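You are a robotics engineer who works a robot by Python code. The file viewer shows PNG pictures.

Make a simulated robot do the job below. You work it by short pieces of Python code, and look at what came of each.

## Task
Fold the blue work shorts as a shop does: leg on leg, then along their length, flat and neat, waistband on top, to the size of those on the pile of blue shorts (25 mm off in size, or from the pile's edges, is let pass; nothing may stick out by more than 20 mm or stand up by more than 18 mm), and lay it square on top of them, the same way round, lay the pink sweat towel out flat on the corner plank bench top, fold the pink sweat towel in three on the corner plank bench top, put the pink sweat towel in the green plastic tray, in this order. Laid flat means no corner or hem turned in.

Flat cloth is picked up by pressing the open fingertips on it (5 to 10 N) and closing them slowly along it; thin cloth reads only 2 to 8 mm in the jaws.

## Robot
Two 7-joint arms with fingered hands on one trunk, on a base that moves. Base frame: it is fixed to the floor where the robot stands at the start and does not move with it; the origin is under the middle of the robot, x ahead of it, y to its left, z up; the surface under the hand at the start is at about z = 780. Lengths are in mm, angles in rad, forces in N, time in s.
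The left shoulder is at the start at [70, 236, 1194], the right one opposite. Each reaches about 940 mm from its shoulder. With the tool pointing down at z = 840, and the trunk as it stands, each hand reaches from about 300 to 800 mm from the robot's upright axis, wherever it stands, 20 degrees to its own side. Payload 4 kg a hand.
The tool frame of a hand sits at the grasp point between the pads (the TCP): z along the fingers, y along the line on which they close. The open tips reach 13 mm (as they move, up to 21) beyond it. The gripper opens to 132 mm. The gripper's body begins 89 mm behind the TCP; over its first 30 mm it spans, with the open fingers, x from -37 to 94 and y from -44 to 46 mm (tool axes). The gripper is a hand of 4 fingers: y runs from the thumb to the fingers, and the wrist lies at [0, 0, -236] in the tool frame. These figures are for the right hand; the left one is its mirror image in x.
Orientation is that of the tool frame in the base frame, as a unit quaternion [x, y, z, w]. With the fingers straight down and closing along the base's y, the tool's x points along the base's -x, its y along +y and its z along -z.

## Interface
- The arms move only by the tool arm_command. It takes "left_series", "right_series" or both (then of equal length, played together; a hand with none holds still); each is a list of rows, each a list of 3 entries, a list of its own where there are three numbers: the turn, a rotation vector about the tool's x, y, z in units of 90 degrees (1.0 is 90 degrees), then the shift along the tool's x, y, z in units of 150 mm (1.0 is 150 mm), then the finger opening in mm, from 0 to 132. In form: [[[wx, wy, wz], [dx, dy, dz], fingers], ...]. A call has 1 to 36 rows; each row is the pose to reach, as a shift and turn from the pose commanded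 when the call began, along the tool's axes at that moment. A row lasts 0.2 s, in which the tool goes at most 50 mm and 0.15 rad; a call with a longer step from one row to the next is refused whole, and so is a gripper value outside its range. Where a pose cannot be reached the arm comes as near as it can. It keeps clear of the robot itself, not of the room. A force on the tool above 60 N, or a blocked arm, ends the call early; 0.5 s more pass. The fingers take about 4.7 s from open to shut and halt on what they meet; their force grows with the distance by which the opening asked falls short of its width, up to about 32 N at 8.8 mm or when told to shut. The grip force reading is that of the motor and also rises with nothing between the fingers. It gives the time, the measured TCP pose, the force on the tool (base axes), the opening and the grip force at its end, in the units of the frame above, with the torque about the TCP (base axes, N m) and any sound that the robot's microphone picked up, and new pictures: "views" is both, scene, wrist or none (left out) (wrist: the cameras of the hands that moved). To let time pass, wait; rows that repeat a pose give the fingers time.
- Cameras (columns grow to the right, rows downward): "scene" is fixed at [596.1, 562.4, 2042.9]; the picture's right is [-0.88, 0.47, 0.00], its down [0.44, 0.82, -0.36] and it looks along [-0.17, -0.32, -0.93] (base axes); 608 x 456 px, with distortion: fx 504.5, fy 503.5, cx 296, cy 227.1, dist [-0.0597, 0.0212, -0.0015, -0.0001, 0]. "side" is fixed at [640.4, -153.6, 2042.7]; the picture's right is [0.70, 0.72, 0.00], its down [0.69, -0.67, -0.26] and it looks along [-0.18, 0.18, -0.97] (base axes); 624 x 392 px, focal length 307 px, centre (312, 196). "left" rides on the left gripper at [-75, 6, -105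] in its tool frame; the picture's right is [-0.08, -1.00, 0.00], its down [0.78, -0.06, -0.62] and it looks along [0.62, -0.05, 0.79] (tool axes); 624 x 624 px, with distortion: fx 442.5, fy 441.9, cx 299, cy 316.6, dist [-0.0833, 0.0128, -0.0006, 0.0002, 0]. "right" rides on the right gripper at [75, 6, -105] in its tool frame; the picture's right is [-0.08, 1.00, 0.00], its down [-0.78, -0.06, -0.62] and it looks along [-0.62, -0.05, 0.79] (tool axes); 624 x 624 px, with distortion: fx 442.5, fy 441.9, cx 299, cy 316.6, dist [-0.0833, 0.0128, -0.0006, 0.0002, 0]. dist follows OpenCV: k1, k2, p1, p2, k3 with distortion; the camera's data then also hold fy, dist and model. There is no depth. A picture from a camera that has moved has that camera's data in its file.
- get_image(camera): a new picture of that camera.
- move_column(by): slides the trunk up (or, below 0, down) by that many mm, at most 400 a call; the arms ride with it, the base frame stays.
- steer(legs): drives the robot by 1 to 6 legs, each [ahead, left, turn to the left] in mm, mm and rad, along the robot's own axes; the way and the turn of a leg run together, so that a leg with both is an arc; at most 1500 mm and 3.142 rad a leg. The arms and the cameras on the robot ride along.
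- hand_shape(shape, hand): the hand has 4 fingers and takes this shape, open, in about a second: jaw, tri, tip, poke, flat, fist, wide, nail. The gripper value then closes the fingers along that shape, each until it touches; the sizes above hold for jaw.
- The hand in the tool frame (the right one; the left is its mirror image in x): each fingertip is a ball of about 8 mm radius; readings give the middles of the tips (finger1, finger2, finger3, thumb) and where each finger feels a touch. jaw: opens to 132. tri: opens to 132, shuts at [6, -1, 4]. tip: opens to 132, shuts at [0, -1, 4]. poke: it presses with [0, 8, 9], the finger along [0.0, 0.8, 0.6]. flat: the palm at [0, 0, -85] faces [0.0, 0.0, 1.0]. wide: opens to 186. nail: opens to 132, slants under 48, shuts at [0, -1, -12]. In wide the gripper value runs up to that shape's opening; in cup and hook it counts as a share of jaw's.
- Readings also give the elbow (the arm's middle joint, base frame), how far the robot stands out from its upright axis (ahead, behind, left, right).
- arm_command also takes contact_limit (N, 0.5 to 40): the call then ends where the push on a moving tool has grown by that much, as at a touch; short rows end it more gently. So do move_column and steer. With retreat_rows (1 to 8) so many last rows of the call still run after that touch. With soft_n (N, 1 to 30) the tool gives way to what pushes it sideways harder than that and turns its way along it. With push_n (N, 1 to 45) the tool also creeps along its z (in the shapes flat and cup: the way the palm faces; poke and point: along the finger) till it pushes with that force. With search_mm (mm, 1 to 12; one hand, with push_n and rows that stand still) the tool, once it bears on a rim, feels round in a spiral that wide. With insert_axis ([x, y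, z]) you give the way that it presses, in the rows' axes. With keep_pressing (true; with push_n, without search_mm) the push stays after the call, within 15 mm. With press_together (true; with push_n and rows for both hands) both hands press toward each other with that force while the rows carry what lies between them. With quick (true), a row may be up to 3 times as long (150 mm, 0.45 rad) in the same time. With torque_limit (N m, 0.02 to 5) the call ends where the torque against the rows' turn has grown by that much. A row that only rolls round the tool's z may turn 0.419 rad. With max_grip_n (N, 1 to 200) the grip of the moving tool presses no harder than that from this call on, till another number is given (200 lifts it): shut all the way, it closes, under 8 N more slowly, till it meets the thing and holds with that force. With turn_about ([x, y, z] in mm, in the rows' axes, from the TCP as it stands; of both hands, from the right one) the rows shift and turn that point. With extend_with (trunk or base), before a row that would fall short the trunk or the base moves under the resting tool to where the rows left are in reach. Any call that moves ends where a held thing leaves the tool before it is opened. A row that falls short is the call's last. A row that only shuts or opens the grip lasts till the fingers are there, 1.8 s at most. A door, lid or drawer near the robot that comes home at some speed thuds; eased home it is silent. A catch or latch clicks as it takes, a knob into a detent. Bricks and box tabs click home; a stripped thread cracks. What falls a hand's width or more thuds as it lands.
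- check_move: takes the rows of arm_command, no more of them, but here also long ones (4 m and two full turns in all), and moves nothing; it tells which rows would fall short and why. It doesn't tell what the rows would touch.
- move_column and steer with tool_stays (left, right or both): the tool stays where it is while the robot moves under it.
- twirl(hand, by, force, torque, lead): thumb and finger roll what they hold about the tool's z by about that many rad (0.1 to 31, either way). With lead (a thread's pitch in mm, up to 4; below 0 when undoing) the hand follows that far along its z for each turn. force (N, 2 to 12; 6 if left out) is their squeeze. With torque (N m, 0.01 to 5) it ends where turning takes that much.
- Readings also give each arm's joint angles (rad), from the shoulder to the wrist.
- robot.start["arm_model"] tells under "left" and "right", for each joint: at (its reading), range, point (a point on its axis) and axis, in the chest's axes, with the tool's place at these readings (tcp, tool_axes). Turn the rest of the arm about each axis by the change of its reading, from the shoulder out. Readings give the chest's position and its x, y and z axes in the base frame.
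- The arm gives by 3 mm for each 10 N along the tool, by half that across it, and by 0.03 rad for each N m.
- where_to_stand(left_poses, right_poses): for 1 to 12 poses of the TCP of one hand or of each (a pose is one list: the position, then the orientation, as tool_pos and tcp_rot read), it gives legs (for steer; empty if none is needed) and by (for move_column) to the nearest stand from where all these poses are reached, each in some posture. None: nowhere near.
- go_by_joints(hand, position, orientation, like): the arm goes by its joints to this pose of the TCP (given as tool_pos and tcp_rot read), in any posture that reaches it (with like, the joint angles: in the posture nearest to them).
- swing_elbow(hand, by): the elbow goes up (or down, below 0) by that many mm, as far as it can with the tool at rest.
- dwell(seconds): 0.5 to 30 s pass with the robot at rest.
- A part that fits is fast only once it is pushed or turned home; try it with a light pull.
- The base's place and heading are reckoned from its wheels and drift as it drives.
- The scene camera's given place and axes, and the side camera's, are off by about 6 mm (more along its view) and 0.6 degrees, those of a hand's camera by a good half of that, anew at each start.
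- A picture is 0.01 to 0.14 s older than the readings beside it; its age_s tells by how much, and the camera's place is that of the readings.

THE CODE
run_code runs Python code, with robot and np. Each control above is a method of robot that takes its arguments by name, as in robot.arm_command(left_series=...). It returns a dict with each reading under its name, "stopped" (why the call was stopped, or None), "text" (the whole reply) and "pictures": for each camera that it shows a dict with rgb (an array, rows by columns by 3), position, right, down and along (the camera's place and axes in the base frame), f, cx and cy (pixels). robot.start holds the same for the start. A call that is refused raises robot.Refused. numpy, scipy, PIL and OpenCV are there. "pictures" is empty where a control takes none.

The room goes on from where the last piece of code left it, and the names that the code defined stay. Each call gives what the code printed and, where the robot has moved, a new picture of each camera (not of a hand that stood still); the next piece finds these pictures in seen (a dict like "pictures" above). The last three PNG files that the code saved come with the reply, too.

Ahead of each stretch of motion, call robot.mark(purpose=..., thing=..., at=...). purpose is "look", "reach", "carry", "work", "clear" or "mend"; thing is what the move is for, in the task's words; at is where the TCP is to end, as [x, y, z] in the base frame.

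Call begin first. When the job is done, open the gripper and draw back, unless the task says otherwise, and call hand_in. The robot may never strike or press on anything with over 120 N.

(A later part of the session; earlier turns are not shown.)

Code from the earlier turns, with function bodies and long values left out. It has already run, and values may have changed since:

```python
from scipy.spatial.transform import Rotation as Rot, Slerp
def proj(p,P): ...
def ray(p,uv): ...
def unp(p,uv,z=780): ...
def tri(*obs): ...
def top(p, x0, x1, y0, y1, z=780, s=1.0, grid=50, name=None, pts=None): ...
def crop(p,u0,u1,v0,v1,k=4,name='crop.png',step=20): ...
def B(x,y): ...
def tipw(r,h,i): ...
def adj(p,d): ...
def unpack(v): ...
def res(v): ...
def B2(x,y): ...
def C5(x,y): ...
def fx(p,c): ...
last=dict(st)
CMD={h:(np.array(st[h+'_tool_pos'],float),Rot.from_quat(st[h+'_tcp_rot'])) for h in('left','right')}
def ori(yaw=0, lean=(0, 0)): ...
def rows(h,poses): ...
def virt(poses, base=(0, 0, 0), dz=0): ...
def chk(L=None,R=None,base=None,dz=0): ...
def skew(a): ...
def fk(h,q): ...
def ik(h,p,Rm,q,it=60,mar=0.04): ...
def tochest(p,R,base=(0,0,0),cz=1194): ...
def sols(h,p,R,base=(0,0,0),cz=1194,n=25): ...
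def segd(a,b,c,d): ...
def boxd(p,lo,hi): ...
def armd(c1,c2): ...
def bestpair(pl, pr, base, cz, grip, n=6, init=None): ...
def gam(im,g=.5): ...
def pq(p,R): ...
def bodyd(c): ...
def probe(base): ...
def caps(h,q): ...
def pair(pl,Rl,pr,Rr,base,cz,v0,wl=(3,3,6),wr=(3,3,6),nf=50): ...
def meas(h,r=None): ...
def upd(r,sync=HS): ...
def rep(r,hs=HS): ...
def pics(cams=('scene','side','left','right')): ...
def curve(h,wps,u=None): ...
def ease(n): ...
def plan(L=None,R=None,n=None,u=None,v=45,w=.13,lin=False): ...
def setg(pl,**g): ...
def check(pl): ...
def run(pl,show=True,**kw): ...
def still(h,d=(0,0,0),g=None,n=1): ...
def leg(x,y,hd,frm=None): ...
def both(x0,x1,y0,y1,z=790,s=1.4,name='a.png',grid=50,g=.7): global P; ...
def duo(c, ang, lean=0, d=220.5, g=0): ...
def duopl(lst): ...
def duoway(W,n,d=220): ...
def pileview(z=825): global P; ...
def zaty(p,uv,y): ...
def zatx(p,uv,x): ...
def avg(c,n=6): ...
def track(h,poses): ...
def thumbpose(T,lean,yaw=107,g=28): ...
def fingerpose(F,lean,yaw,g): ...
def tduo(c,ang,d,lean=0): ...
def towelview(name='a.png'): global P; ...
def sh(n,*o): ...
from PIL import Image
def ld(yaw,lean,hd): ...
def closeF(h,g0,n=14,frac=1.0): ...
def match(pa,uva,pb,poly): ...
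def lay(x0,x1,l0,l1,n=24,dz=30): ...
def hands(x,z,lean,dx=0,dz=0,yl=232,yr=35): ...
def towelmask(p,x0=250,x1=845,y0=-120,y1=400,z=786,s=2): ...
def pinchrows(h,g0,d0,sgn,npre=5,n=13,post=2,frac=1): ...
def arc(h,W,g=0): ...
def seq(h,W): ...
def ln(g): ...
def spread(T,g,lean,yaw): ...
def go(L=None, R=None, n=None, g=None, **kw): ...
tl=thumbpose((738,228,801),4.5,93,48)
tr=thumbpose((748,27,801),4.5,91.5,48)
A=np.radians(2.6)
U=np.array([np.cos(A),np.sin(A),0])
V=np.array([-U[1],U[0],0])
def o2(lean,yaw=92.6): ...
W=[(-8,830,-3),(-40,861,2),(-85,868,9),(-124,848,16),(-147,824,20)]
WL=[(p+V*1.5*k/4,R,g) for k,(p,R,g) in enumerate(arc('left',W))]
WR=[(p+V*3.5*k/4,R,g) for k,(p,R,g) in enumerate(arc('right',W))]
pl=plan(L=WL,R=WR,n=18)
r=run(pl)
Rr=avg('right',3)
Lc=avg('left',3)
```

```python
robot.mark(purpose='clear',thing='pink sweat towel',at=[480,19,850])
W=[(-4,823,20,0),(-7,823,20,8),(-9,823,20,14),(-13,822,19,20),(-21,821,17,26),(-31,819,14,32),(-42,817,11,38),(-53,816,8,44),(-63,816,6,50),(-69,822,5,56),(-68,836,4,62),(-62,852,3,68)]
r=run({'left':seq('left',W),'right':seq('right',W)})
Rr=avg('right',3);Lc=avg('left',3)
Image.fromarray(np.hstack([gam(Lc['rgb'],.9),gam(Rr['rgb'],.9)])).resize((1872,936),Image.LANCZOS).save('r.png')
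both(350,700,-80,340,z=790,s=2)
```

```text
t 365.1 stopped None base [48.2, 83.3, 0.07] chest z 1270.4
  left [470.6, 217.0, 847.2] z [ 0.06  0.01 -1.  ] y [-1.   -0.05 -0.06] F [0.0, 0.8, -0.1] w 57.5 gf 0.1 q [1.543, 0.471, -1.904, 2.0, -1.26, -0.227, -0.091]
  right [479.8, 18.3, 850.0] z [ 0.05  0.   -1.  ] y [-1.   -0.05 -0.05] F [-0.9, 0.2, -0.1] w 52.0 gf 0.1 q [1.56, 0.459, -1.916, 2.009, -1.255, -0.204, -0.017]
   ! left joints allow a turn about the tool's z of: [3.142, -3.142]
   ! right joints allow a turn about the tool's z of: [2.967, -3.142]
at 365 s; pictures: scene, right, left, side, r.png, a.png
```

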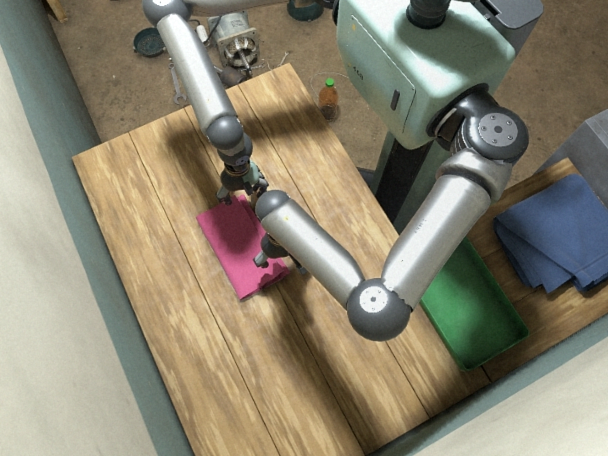

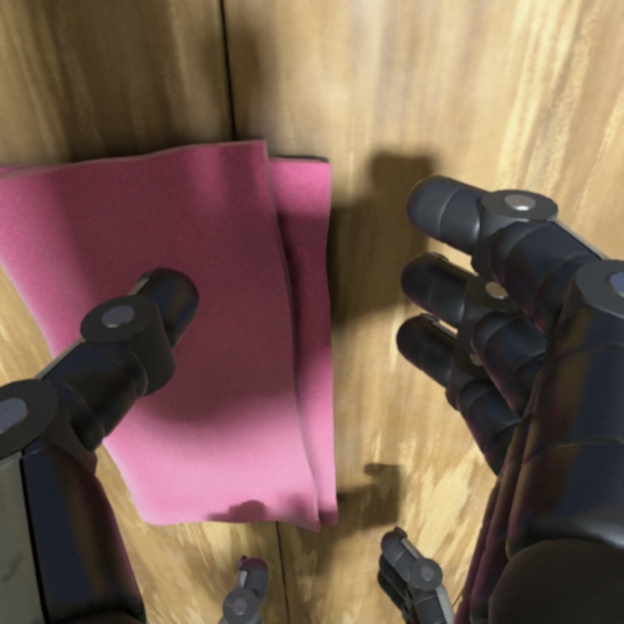

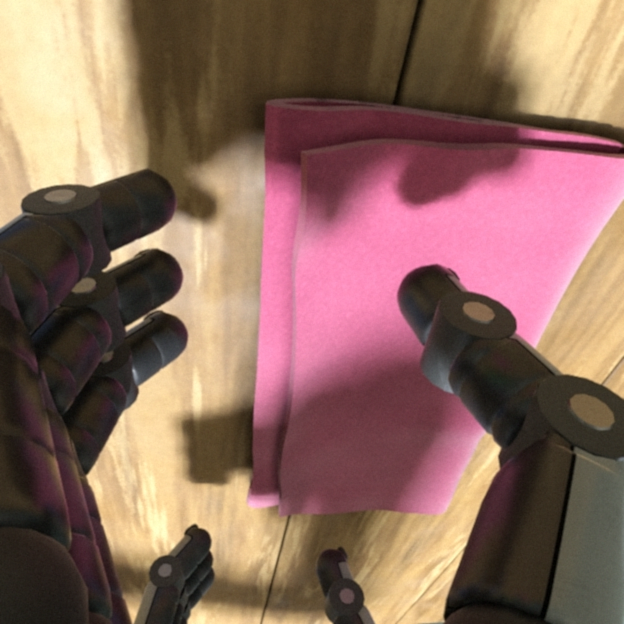

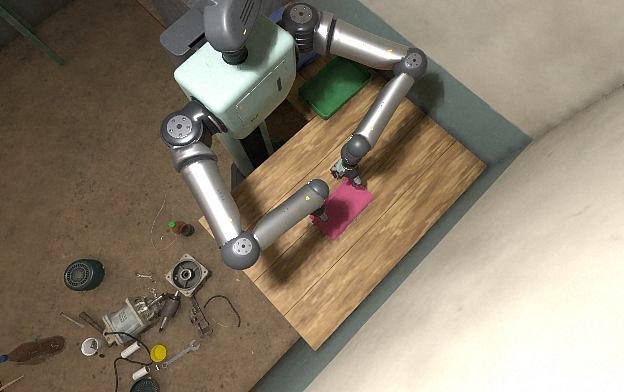

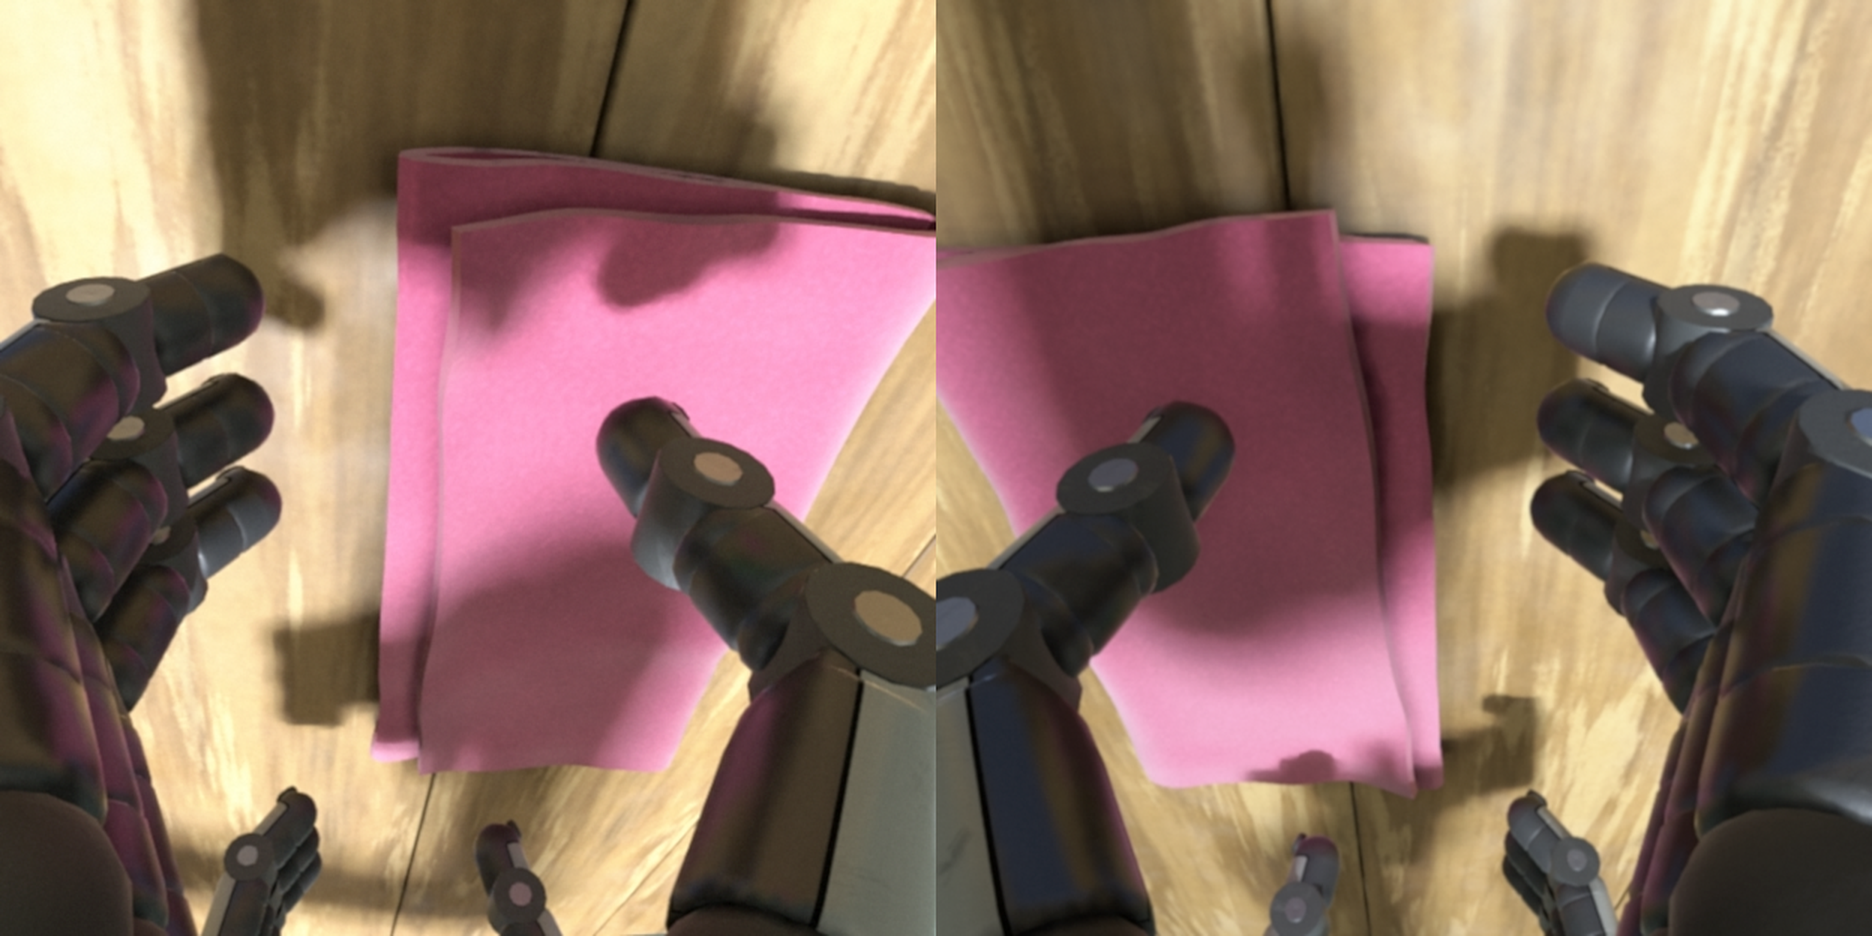

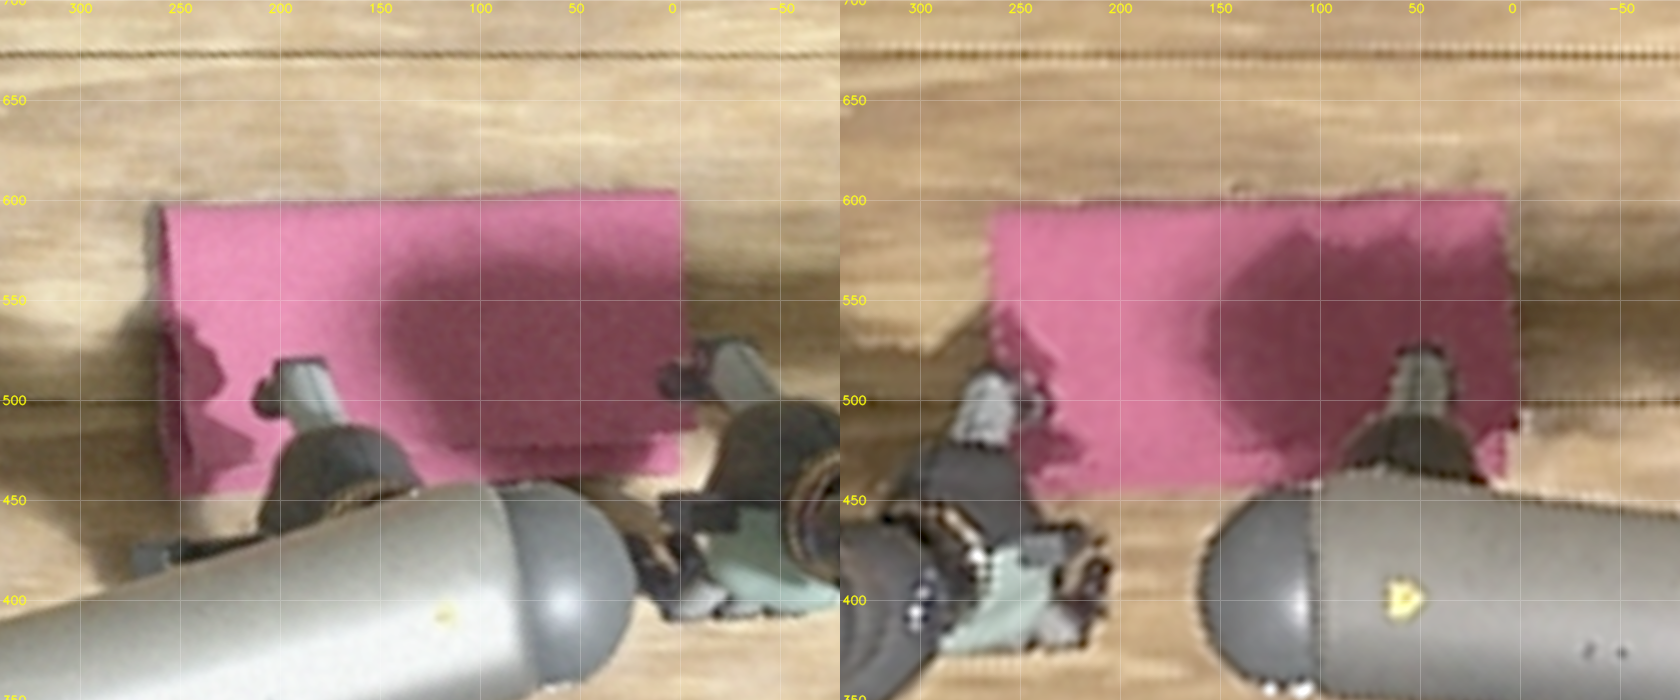

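```python
for n,a,b in [('top L',(302,152),(318,531)),('top R',(281,514),(266,140)),('fold1 L',(266,104),(338,523)),('fold1 R',(248,503),(331,162))]:
    X,e=tri((Lc,a),(Rr,b)); print(n,X.round(),e)
C=avg('scene',10);S=avg('side',10)
for n,a,b in [('fold2 L',(240,298.5),(373.5,196)),('fold2 R',(196,217),(333,240))]:
    X,e=tri((C,a),(S,b)); print(n,X.round(),e)
print(towelmask(C));print(towelmask(S))
a=crop(C,185,305,190,310,k=7,name=None,step=10); b=crop(S,300,384,166,250,k=10,name=None,step=10)
Image.fromarray(np.hstack([a,b])).save('a.png')
a=crop(C,385,545,220,380,k=6,name=None,step=10); b=crop(S,290,386,40,136,k=10,name=None,step=10)
Image.fromarray(np.hstack([a,b])).save('b.png')
```

```text
top L [473. 248. 810.] [3.1, 3.1]
top R [492. -10. 794.] [2.3, 2.3]
fold1 L [460. 259. 799.] [2.1, 2.1]
fold1 R [468.  -0. 790.] [2.5, 2.5]
fold2 L [594. 260. 803.] [1.1, 1.1]
fold2 R [603.   8. 801.] [0.6, 0.6]
(array([528.9, 126.8]), array([143.8, 261.3]), 2.0, 0.754, [[453.0, 255.0], [461.0, -6.0], [605.0, -1.0], [596.0, 260.0]])
(array([527.8, 135.2]), array([141.6, 256.1]), 1.9, 0.64, [[453.0, 261.0], [461.0, 5.0], [603.0, 10.0], [594.0, 266.0]])
at 365 s; pictures: a.png, b.png
```

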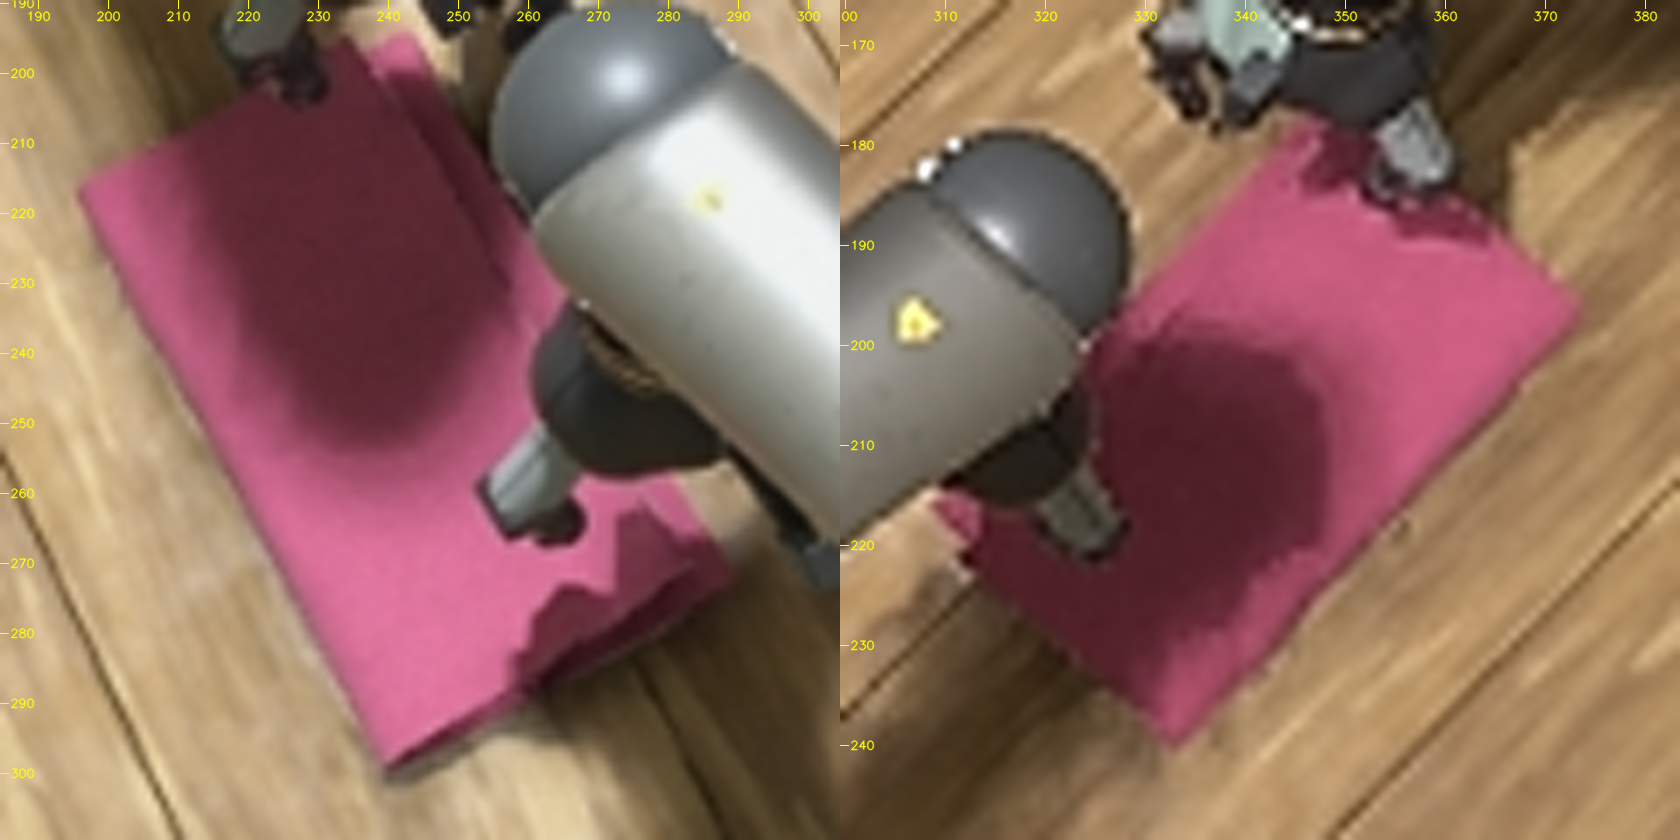

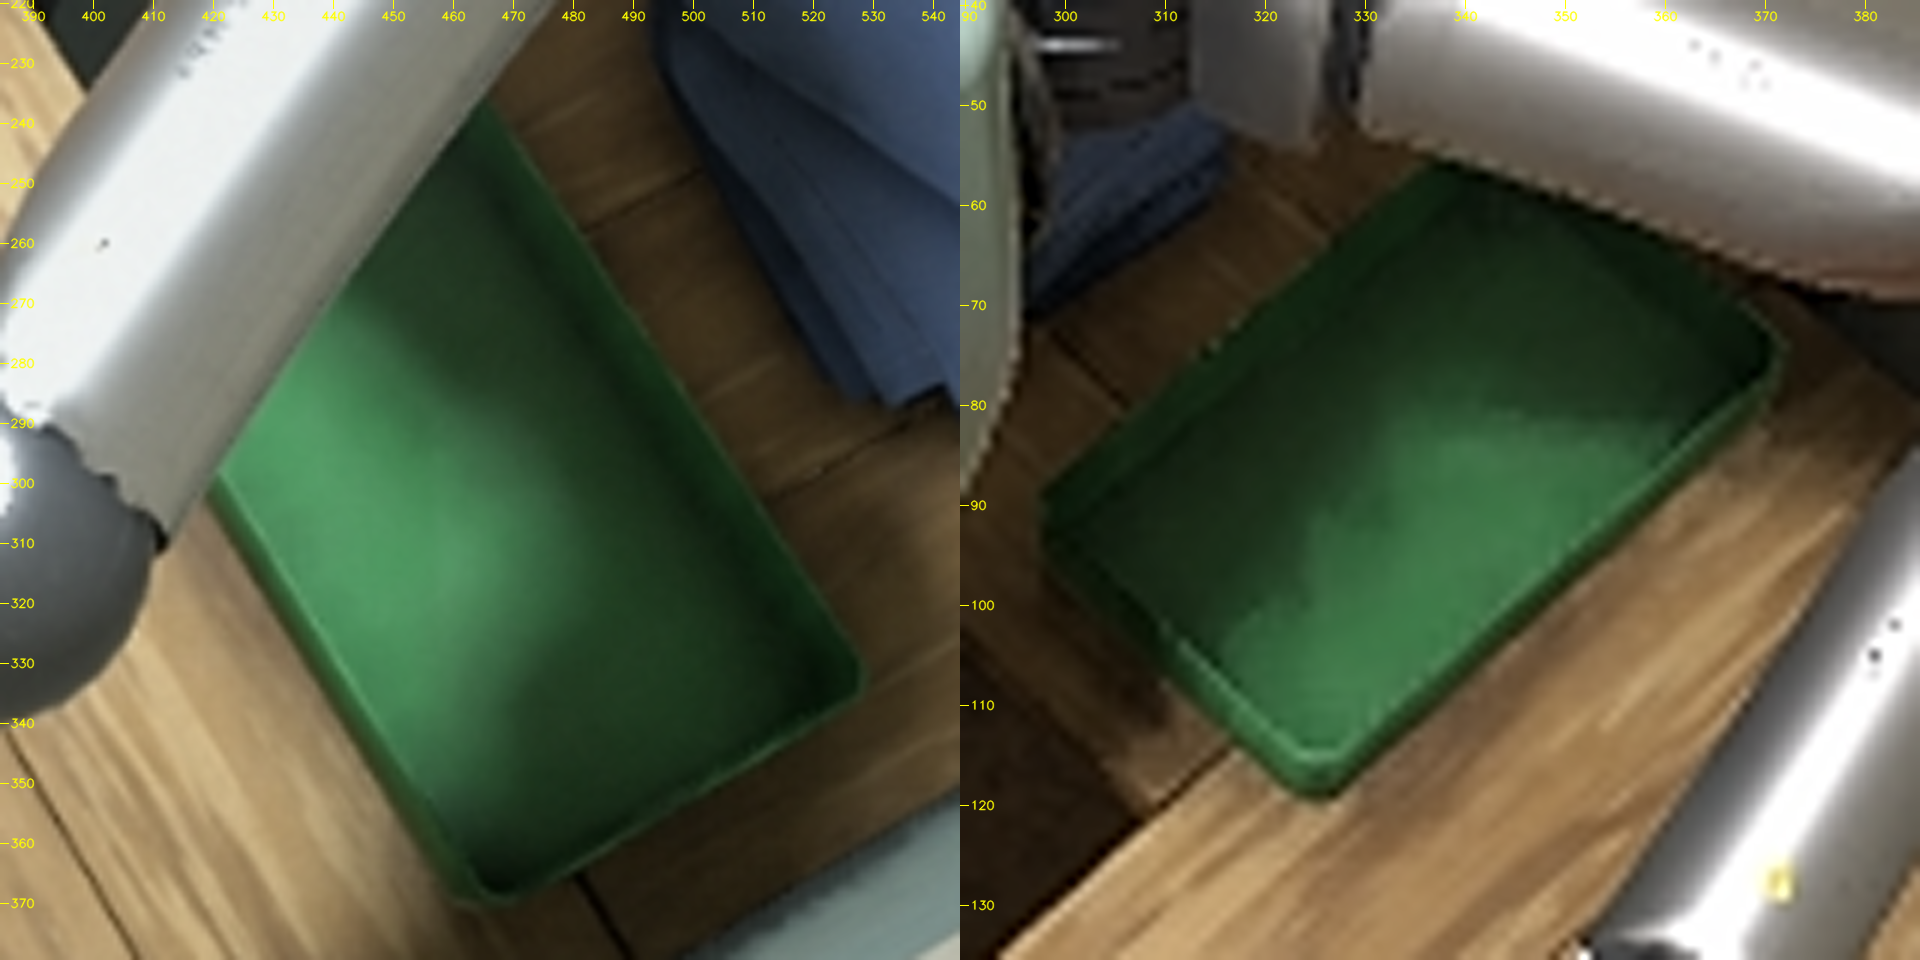

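```python
robot.mark(purpose='work',thing='pink sweat towel',at=[549,24,804])
tl=fingerpose((480,222,810),1,92.3,96); tr=fingerpose((497,21,810),1,92.3,90)
r=go(L=[(tl[0]+[-12,-1,30],tl[1],90),tl],R=[(tr[0]+[-12,0,30],tr[1],86),tr],n=9)
if r and not r['stopped']:
    r=run({'left':still('left',(0,0,-3),n=7),'right':still('right',(0,0,-3),n=7)},push_n=9)
    print([tipw(last,h,i).round(1) for h in('left','right') for i in (1,3)])
    robot.mark(purpose='clear',thing='pink sweat towel',at=[543,46,860])
    pL,RL=CMD['left'];pR,RR=CMD['right']
    r=run({'left':[(pL+[0,0,d],RL,96) for d in (6,18)],'right':[(pR+[0,0,d],RR,90) for d in (6,18)]},show=False); print(r['stopped'])
    r=go(L=[((532,211,865),o2(-1,92.3),66)],R=[((543,46,865),o2(-1,92.3),66)],n=6)
Rr=avg('right',3);Lc=avg('left',3)
Image.fromarray(np.hstack([gam(Lc['rgb'],.9),gam(Rr['rgb'],.9)])).resize((1872,936),Image.LANCZOS).save('r.png')
both(350,700,-80,340,z=790,s=2)
```

```text
t 367.5 stopped None base [48.2, 83.3, 0.07] chest z 1272.3
  left [536.3, 224.7, 809.5] z [-0.02  0.   -1.  ] y [-1.   -0.04  0.02] F [0.3, 0.7, 0.3] w 95.2 gf 0.2 q [1.492, 0.398, -1.934, 1.639, -1.189, -0.089, -0.367]
  right [548.5, 23.5, 812.0] z [-0.02 -0.01 -1.  ] y [-1.   -0.04  0.02] F [-0.9, 0.4, 1.2] w 89.4 gf 0.0 q [1.511, 0.379, -1.957, 1.642, -1.176, -0.068, -0.276]
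   ! left joints allow a turn about the tool's z of: [2.793, -3.491]
   ! right joints allow a turn about the tool's z of: [3.316, -2.967]
t 369.4 stopped None base [48.2, 83.3, 0.072] chest z 1272.3
  left [536.9, 224.2, 802.4] z [-0.02  0.   -1.  ] y [-1.   -0.04  0.02] F [0.5, 1.6, 9.9] w 96.2 gf 0.0 q [1.477, 0.389, -1.939, 1.614, -1.178, -0.093, -0.382]
  right [547.9, 23.6, 805.1] z [-0.02 -0.   -1.  ] y [-1.   -0.04  0.02] F [-1.0, 1.0, 8.2] w 89.1 gf 0.0 q [1.497, 0.375, -1.962, 1.63, -1.164, -0.079, -0.288]
   ! left_mean force: [0.82, 1.0, 7.63]
   ! right_mean force: [-1.14, 0.96, 6.4]
   ! left joints allow a turn about the tool's z of: [2.793, -3.491]
   ! right joints allow a turn about the tool's z of: [3.316, -2.967]
[array([480.8, 221.9, 798.6]), array([594.1, 226.5, 797.5]), array([495.3,  21.2, 801.3]), array([601.2,  25.7, 800.7])]
None
t 372.2 stopped None base [48.2, 83.3, 0.07] chest z 1267.2
  left [531.1, 211.0, 860.8] z [-0.01  0.   -1.  ] y [-1.   -0.04  0.01] F [0.0, 0.8, -0.2] w 69.7 gf 3.6 q [1.58, 0.401, -1.874, 1.735, -1.279, -0.031, -0.274]
  right [543.5, 45.0, 862.2] z [-0.02 -0.01 -1.  ] y [-1.   -0.04  0.02] F [-1.0, 0.1, -0.2] w 67.3 gf 4.5 q [1.614, 0.349, -1.92, 1.712, -1.243, 0.014, -0.18]
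   ! left joints allow a turn about the tool's z of: [2.967, -3.316]
   ! right joints allow a turn about the tool's z of: [3.142, -2.967]
at 372 s; pictures: scene, right, left, side, r.png, a.png
```

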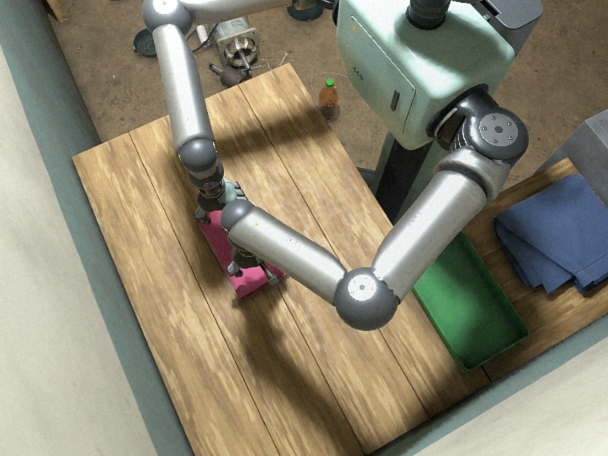

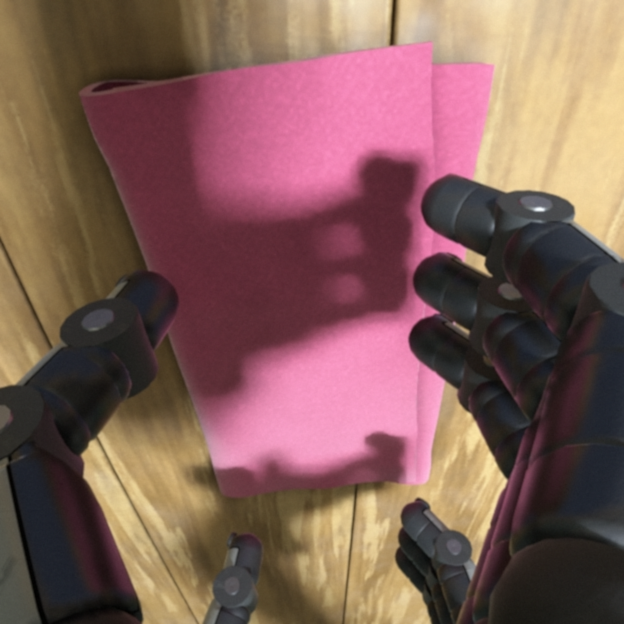

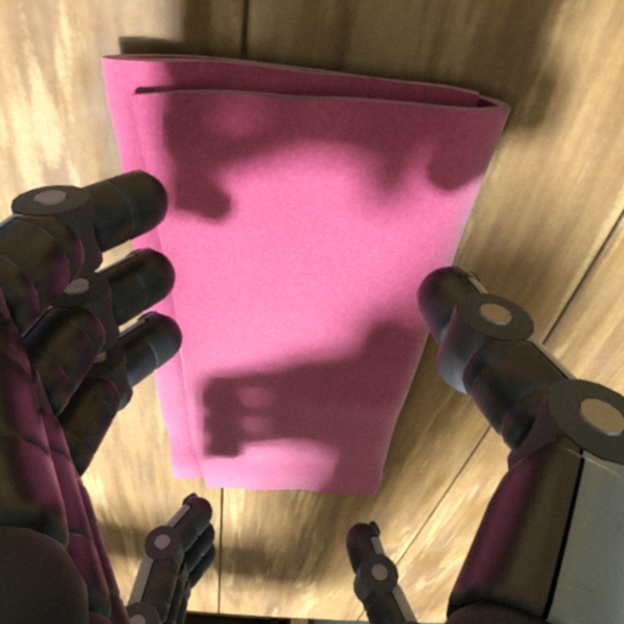

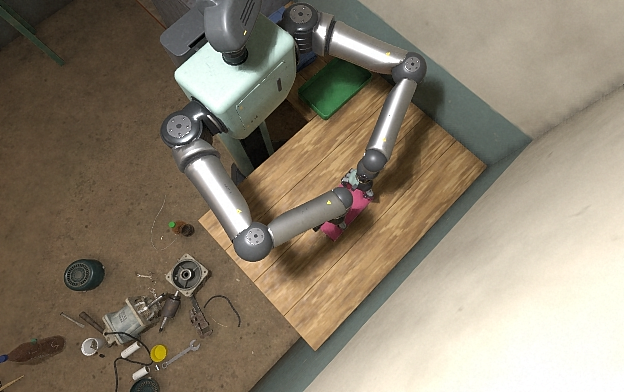

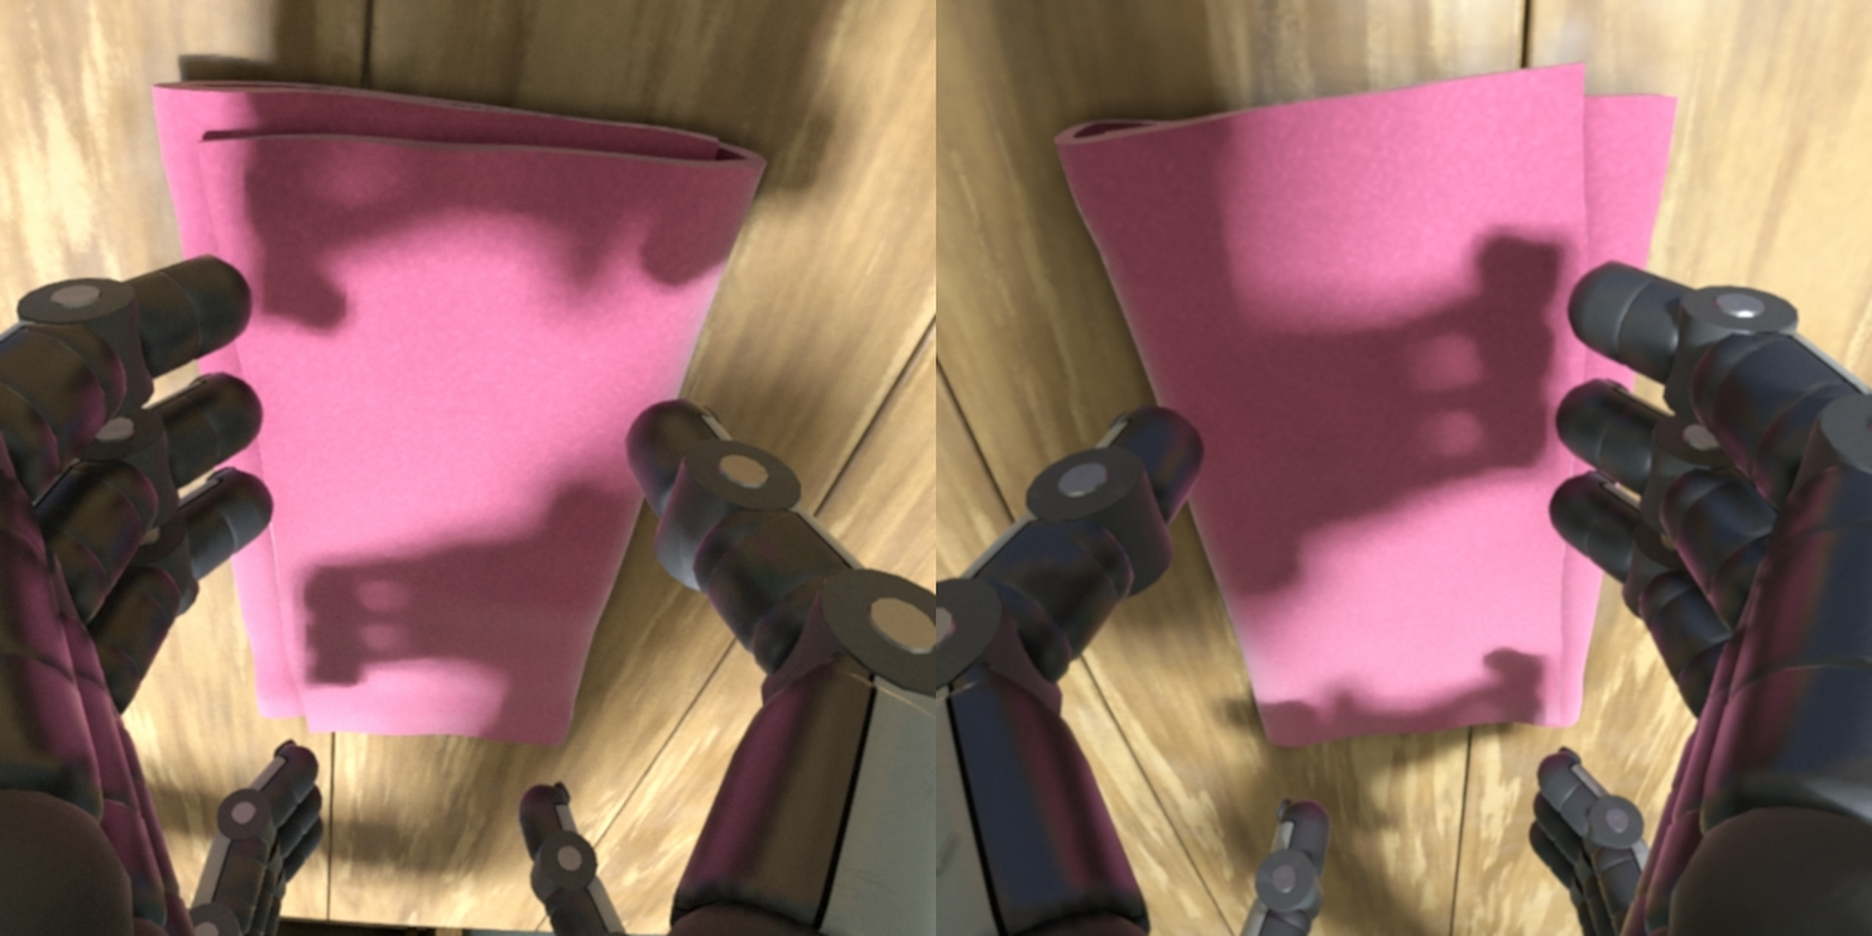

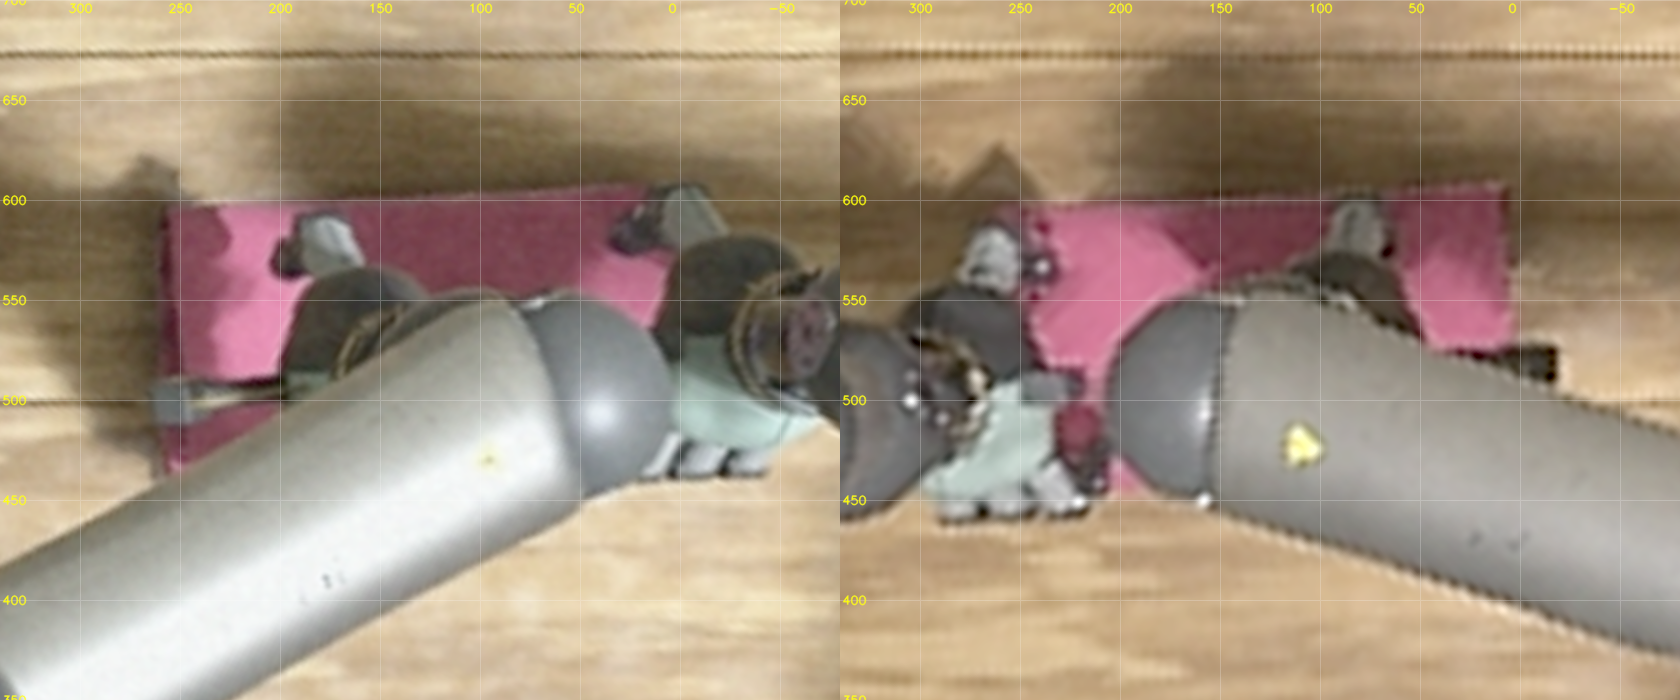

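```python
for n,a,b in [('top L',(134,94),(416,484)),('top R',(205,488),(432,42)),('fold1 L',(103,58),(429,483)),('fold1 R',(173,476),(493,65)),('fold2 L',(510,108),(223,495)),('fold2 R',(378,495),(81,95))]:
    X,e=tri((Lc,a),(Rr,b)); print(n,X.round(),e)
print('L',unp(Lc,[(103,58),(134,94),(510,108),(122,170),(147,215),(478,200)],795)[:,:2].round().tolist())
print('R',unp(Rr,[(493,65),(432,42),(81,95),(478,160),(434,160),(125,205)],795)[:,:2].round().tolist())
C=avg('scene',8);S=avg('side',8)
a=top(C,-80,280,320,740,z=832,s=2,grid=50); b=top(S,-80,280,320,740,z=832,s=2,grid=50)
Image.fromarray(gam(np.hstack([a,b]),.6)).save('a.png')
q=ori(90).as_quat()
w=robot.where_to_stand(left_poses=[[100,608,z,*q] for z in (805,900)],right_poses=[[100,443,z,*q] for z in (805,900)]); print(w['text'][:400])
```

```text
top L [469. 249. 804.] [0.3, 0.3]
top R [491. -12. 793.] [2.4, 2.4]
fold1 L [458. 258. 799.] [0.2, 0.2]
fold1 R [467.  -4. 791.] [1.8, 1.8]
fold2 L [603. 260. 799.] [2.7, 2.7]
fold2 R [616.  -2. 796.] [3.0, 3.0]
L [[456.0, 258.0], [466.0, 247.0], [601.0, 259.0], [459.0, 218.0], [467.0, 199.0], [602.0, 223.0]]
R [[471.0, -4.0], [494.0, -12.0], [620.0, -1.0], [470.0, 30.0], [488.0, 30.0], [615.0, 42.0]]
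legs: [[-75.0, 75.0, 0.0], [0.0, 0.0, 0.524]]
by: 0.0
at 372 s; pictures: scene, side, a.png
```

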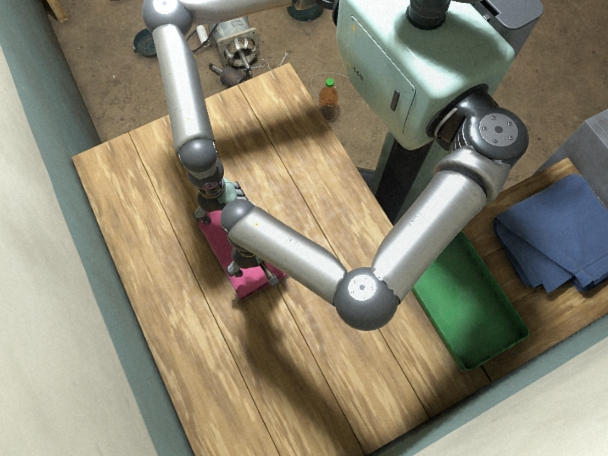

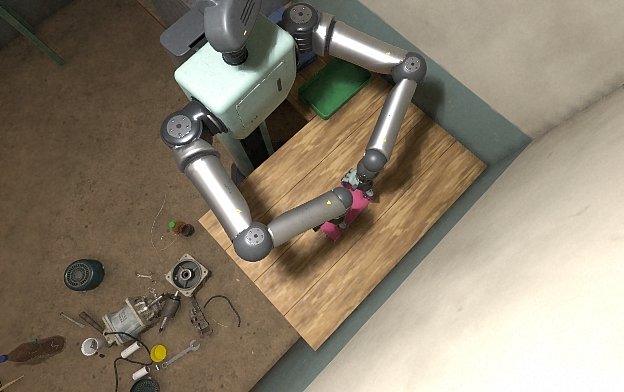

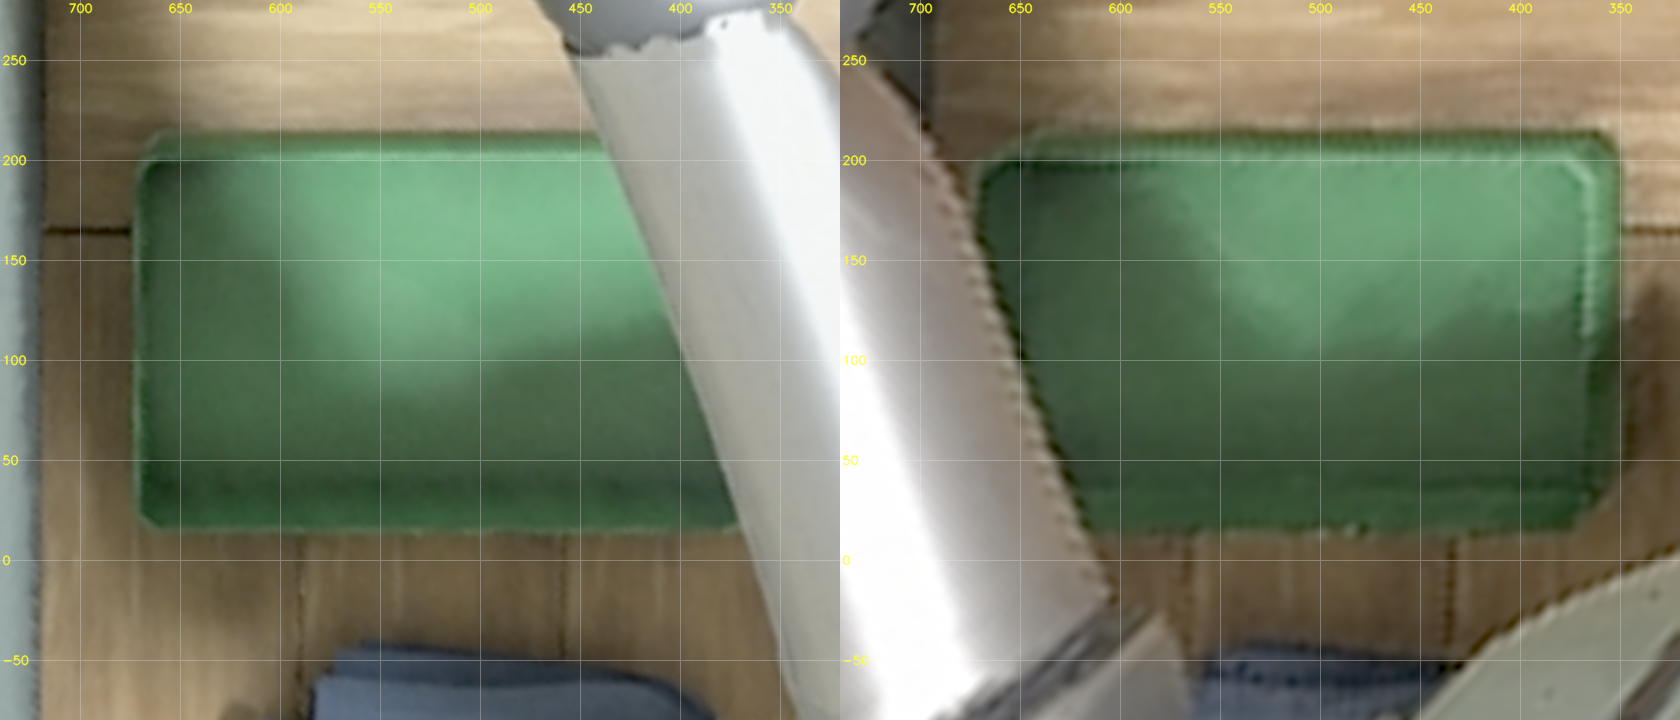

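```python
b0=last['robot x, y, heading']
def back(p,R,stand):
    # pose (world, at the given stand) -> the same pose relative to the robot at its present stand
    T=Rot.from_euler('z',b0[2]-np.radians(stand[2])); 
    return np.r_[(T.apply([p[0]-stand[0],p[1]-stand[1],0]))[:2]+b0[:2],p[2]],T*R
def fwd(p,stand):
    T=Rot.from_euler('z',np.radians(stand[2])-b0[2]); return np.r_[T.apply([p[0]-b0[0],p[1]-b0[1],0])[:2]+stand[:2],p[2]]
for st in [(-32,153,34),(-60,80,50),(-60,80,62),(-100,75,62),(-100,75,75),(0,80,70),(48,83,75),(-150,75,60)]:
    l=back((110,602,905),ori(90),st); r_=back((110,437,905),ori(90),st)
    l2=(l[0]-[0,0,100],l[1]); r2=(r_[0]-[0,0,100],r_[1])
    pl=plan(L=[(*l,0),(*l2,0)],R=[(*r_,0),(*r2,0)],n=14)
    eL,qL,_=track('left',pl['left']); eR,qR,_=track('right',pl['right'])
    print(st,l[0].round(),r_[0].round(),check(pl)[:110],'| elbowL',fwd(eL[-1],st).round(),'elbowR',fwd(eR[-1],st).round())
```

```text
(-32, 153, 34) [396. 401. 905.] [313. 258. 905.] every row is in reach | elbowL [-107.  732. 1245.] elbowR [ 333.  286. 1199.]
(-60, 80, 50) [542. 324. 905.] [423. 209. 905.] every row is in reach | elbowL [-137.  625. 1253.] elbowR [ 328.  280. 1201.]
(-60, 80, 62) [581. 216. 905.] [441. 128. 905.] every row is in reach | elbowL [-138.  584. 1252.] elbowR [ 354.  323. 1201.]
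(-100, 75, 62) [606. 185. 905.] [466.  97. 905.] every row is in reach | elbowL [-139.  565. 1250.] elbowR [ 341.  301. 1205.]
(-100, 75, 75) [615.  56. 905.] [459.   3. 905.] every row is in reach | elbowL [-128.  498. 1241.] elbowR [ 361.  347. 1209.]
(0, 80, 70) [570. 195. 905.] [419. 128. 905.] every row is in reach | elbowL [-136.  566. 1254.] elbowR [ 374.  378. 1196.]
(48, 83, 75) [559. 194. 905.] [403. 140. 905.] every row is in reach | elbowL [-133.  555. 1256.] elbowR [ 381.  416. 1192.]
(-150, 75, 60) [630. 163. 905.] [494.  70. 905.] every row is in reach | elbowL [-140.  548. 1245.] elbowR [ 318.  271. 1210.]
at 372 s; pictures: scene, side
```

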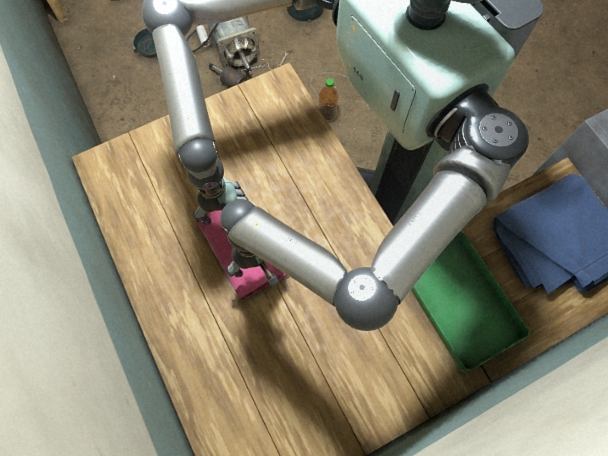

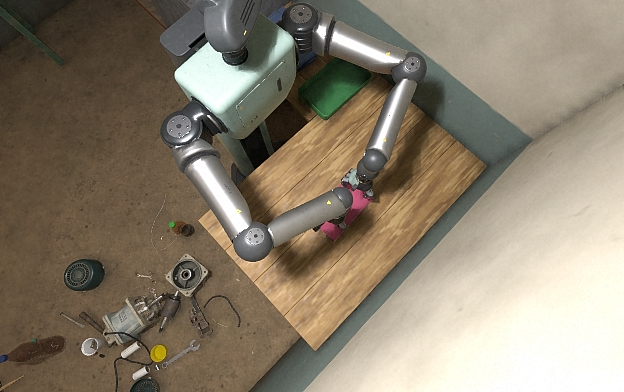

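```python
upd(robot.dwell(seconds=1.0),())
robot.mark(purpose='reach',thing='pink sweat towel',at=[542,45,804])
r=go(L=[((531.5,211,812),o2(-1,92.8),68)],R=[((541.5,45,812),o2(-1,92.8),68)],n=6)
if r and not r['stopped']:
    robot.mark(purpose='work',thing='pink sweat towel',at=[542,45,803])
    r=run({'left':pinchrows('left',68,(0,0,-2),0,npre=6,n=16),'right':pinchrows('right',68,(0,0,-3),0,npre=6,n=16)},push_n=9,max_grip_n=18)
    print(last['left_fingertips'],last['right_fingertips'])
Rr=avg('right',3);Lc=avg('left',3)
Image.fromarray(np.hstack([gam(Lc['rgb'],.9),gam(Rr['rgb'],.9)])).resize((1872,936),Image.LANCZOS).save('r.png')
both(350,700,-80,340,z=790,s=2)
```

```text
t 374.9 stopped None base [48.2, 83.3, 0.07] chest z 1267.6
  left [531.1, 211.2, 808.7] z [-0.01 -0.   -1.  ] y [-1.   -0.05  0.01] F [-0.7, 0.6, 1.1] w 67.0 gf 0.1 q [1.487, 0.38, -1.918, 1.658, -1.201, -0.103, -0.323]
  right [541.5, 44.4, 810.1] z [-0.02 -0.   -1.  ] y [-1.   -0.04  0.02] F [-0.6, 0.2, 1.0] w 66.6 gf 0.1 q [1.522, 0.328, -1.965, 1.641, -1.171, -0.056, -0.236]
   ! left joints allow a turn about the tool's z of: [2.967, -3.316]
   ! right joints allow a turn about the tool's z of: [3.316, -2.967]
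t 381.2 stopped None base [48.2, 83.3, 0.07] chest z 1267.6
  left [530.1, 210.3, 802.4] z [-0.01 -0.   -1.  ] y [-1.   -0.05  0.01] F [-1.9, 0.7, 9.3] w 19.4 gf 18.9 q [1.473, 0.372, -1.922, 1.637, -1.194, -0.103, -0.337]
  right [540.1, 45.1, 804.2] z [-0.03 -0.   -1.  ] y [-1.   -0.05  0.03] F [-2.5, 0.5, 9.5] w 21.1 gf 18.0 q [1.51, 0.321, -1.969, 1.623, -1.162, -0.056, -0.248]
   ! left_mean force: [-1.13, 0.9, 8.29]
   ! right_mean force: [-1.5, 0.23, 8.51]
   ! left joints allow a turn about the tool's z of: [2.967, -3.491]
   ! right joints allow a turn about the tool's z of: [3.316, -2.967]
[[-22.8, 15.4, 3.9], [0.9, 18.2, 4.9], [22.7, 15.2, 4.1], [-0.4, -13.3, 1.3]] [[22.6, 15.9, 4.0], [0.4, 18.9, 4.7], [-23.1, 15.6, 4.2], [-0.4, -12.6, 0.8]]
at 381 s; pictures: scene, right, left, side, r.png, a.png
```

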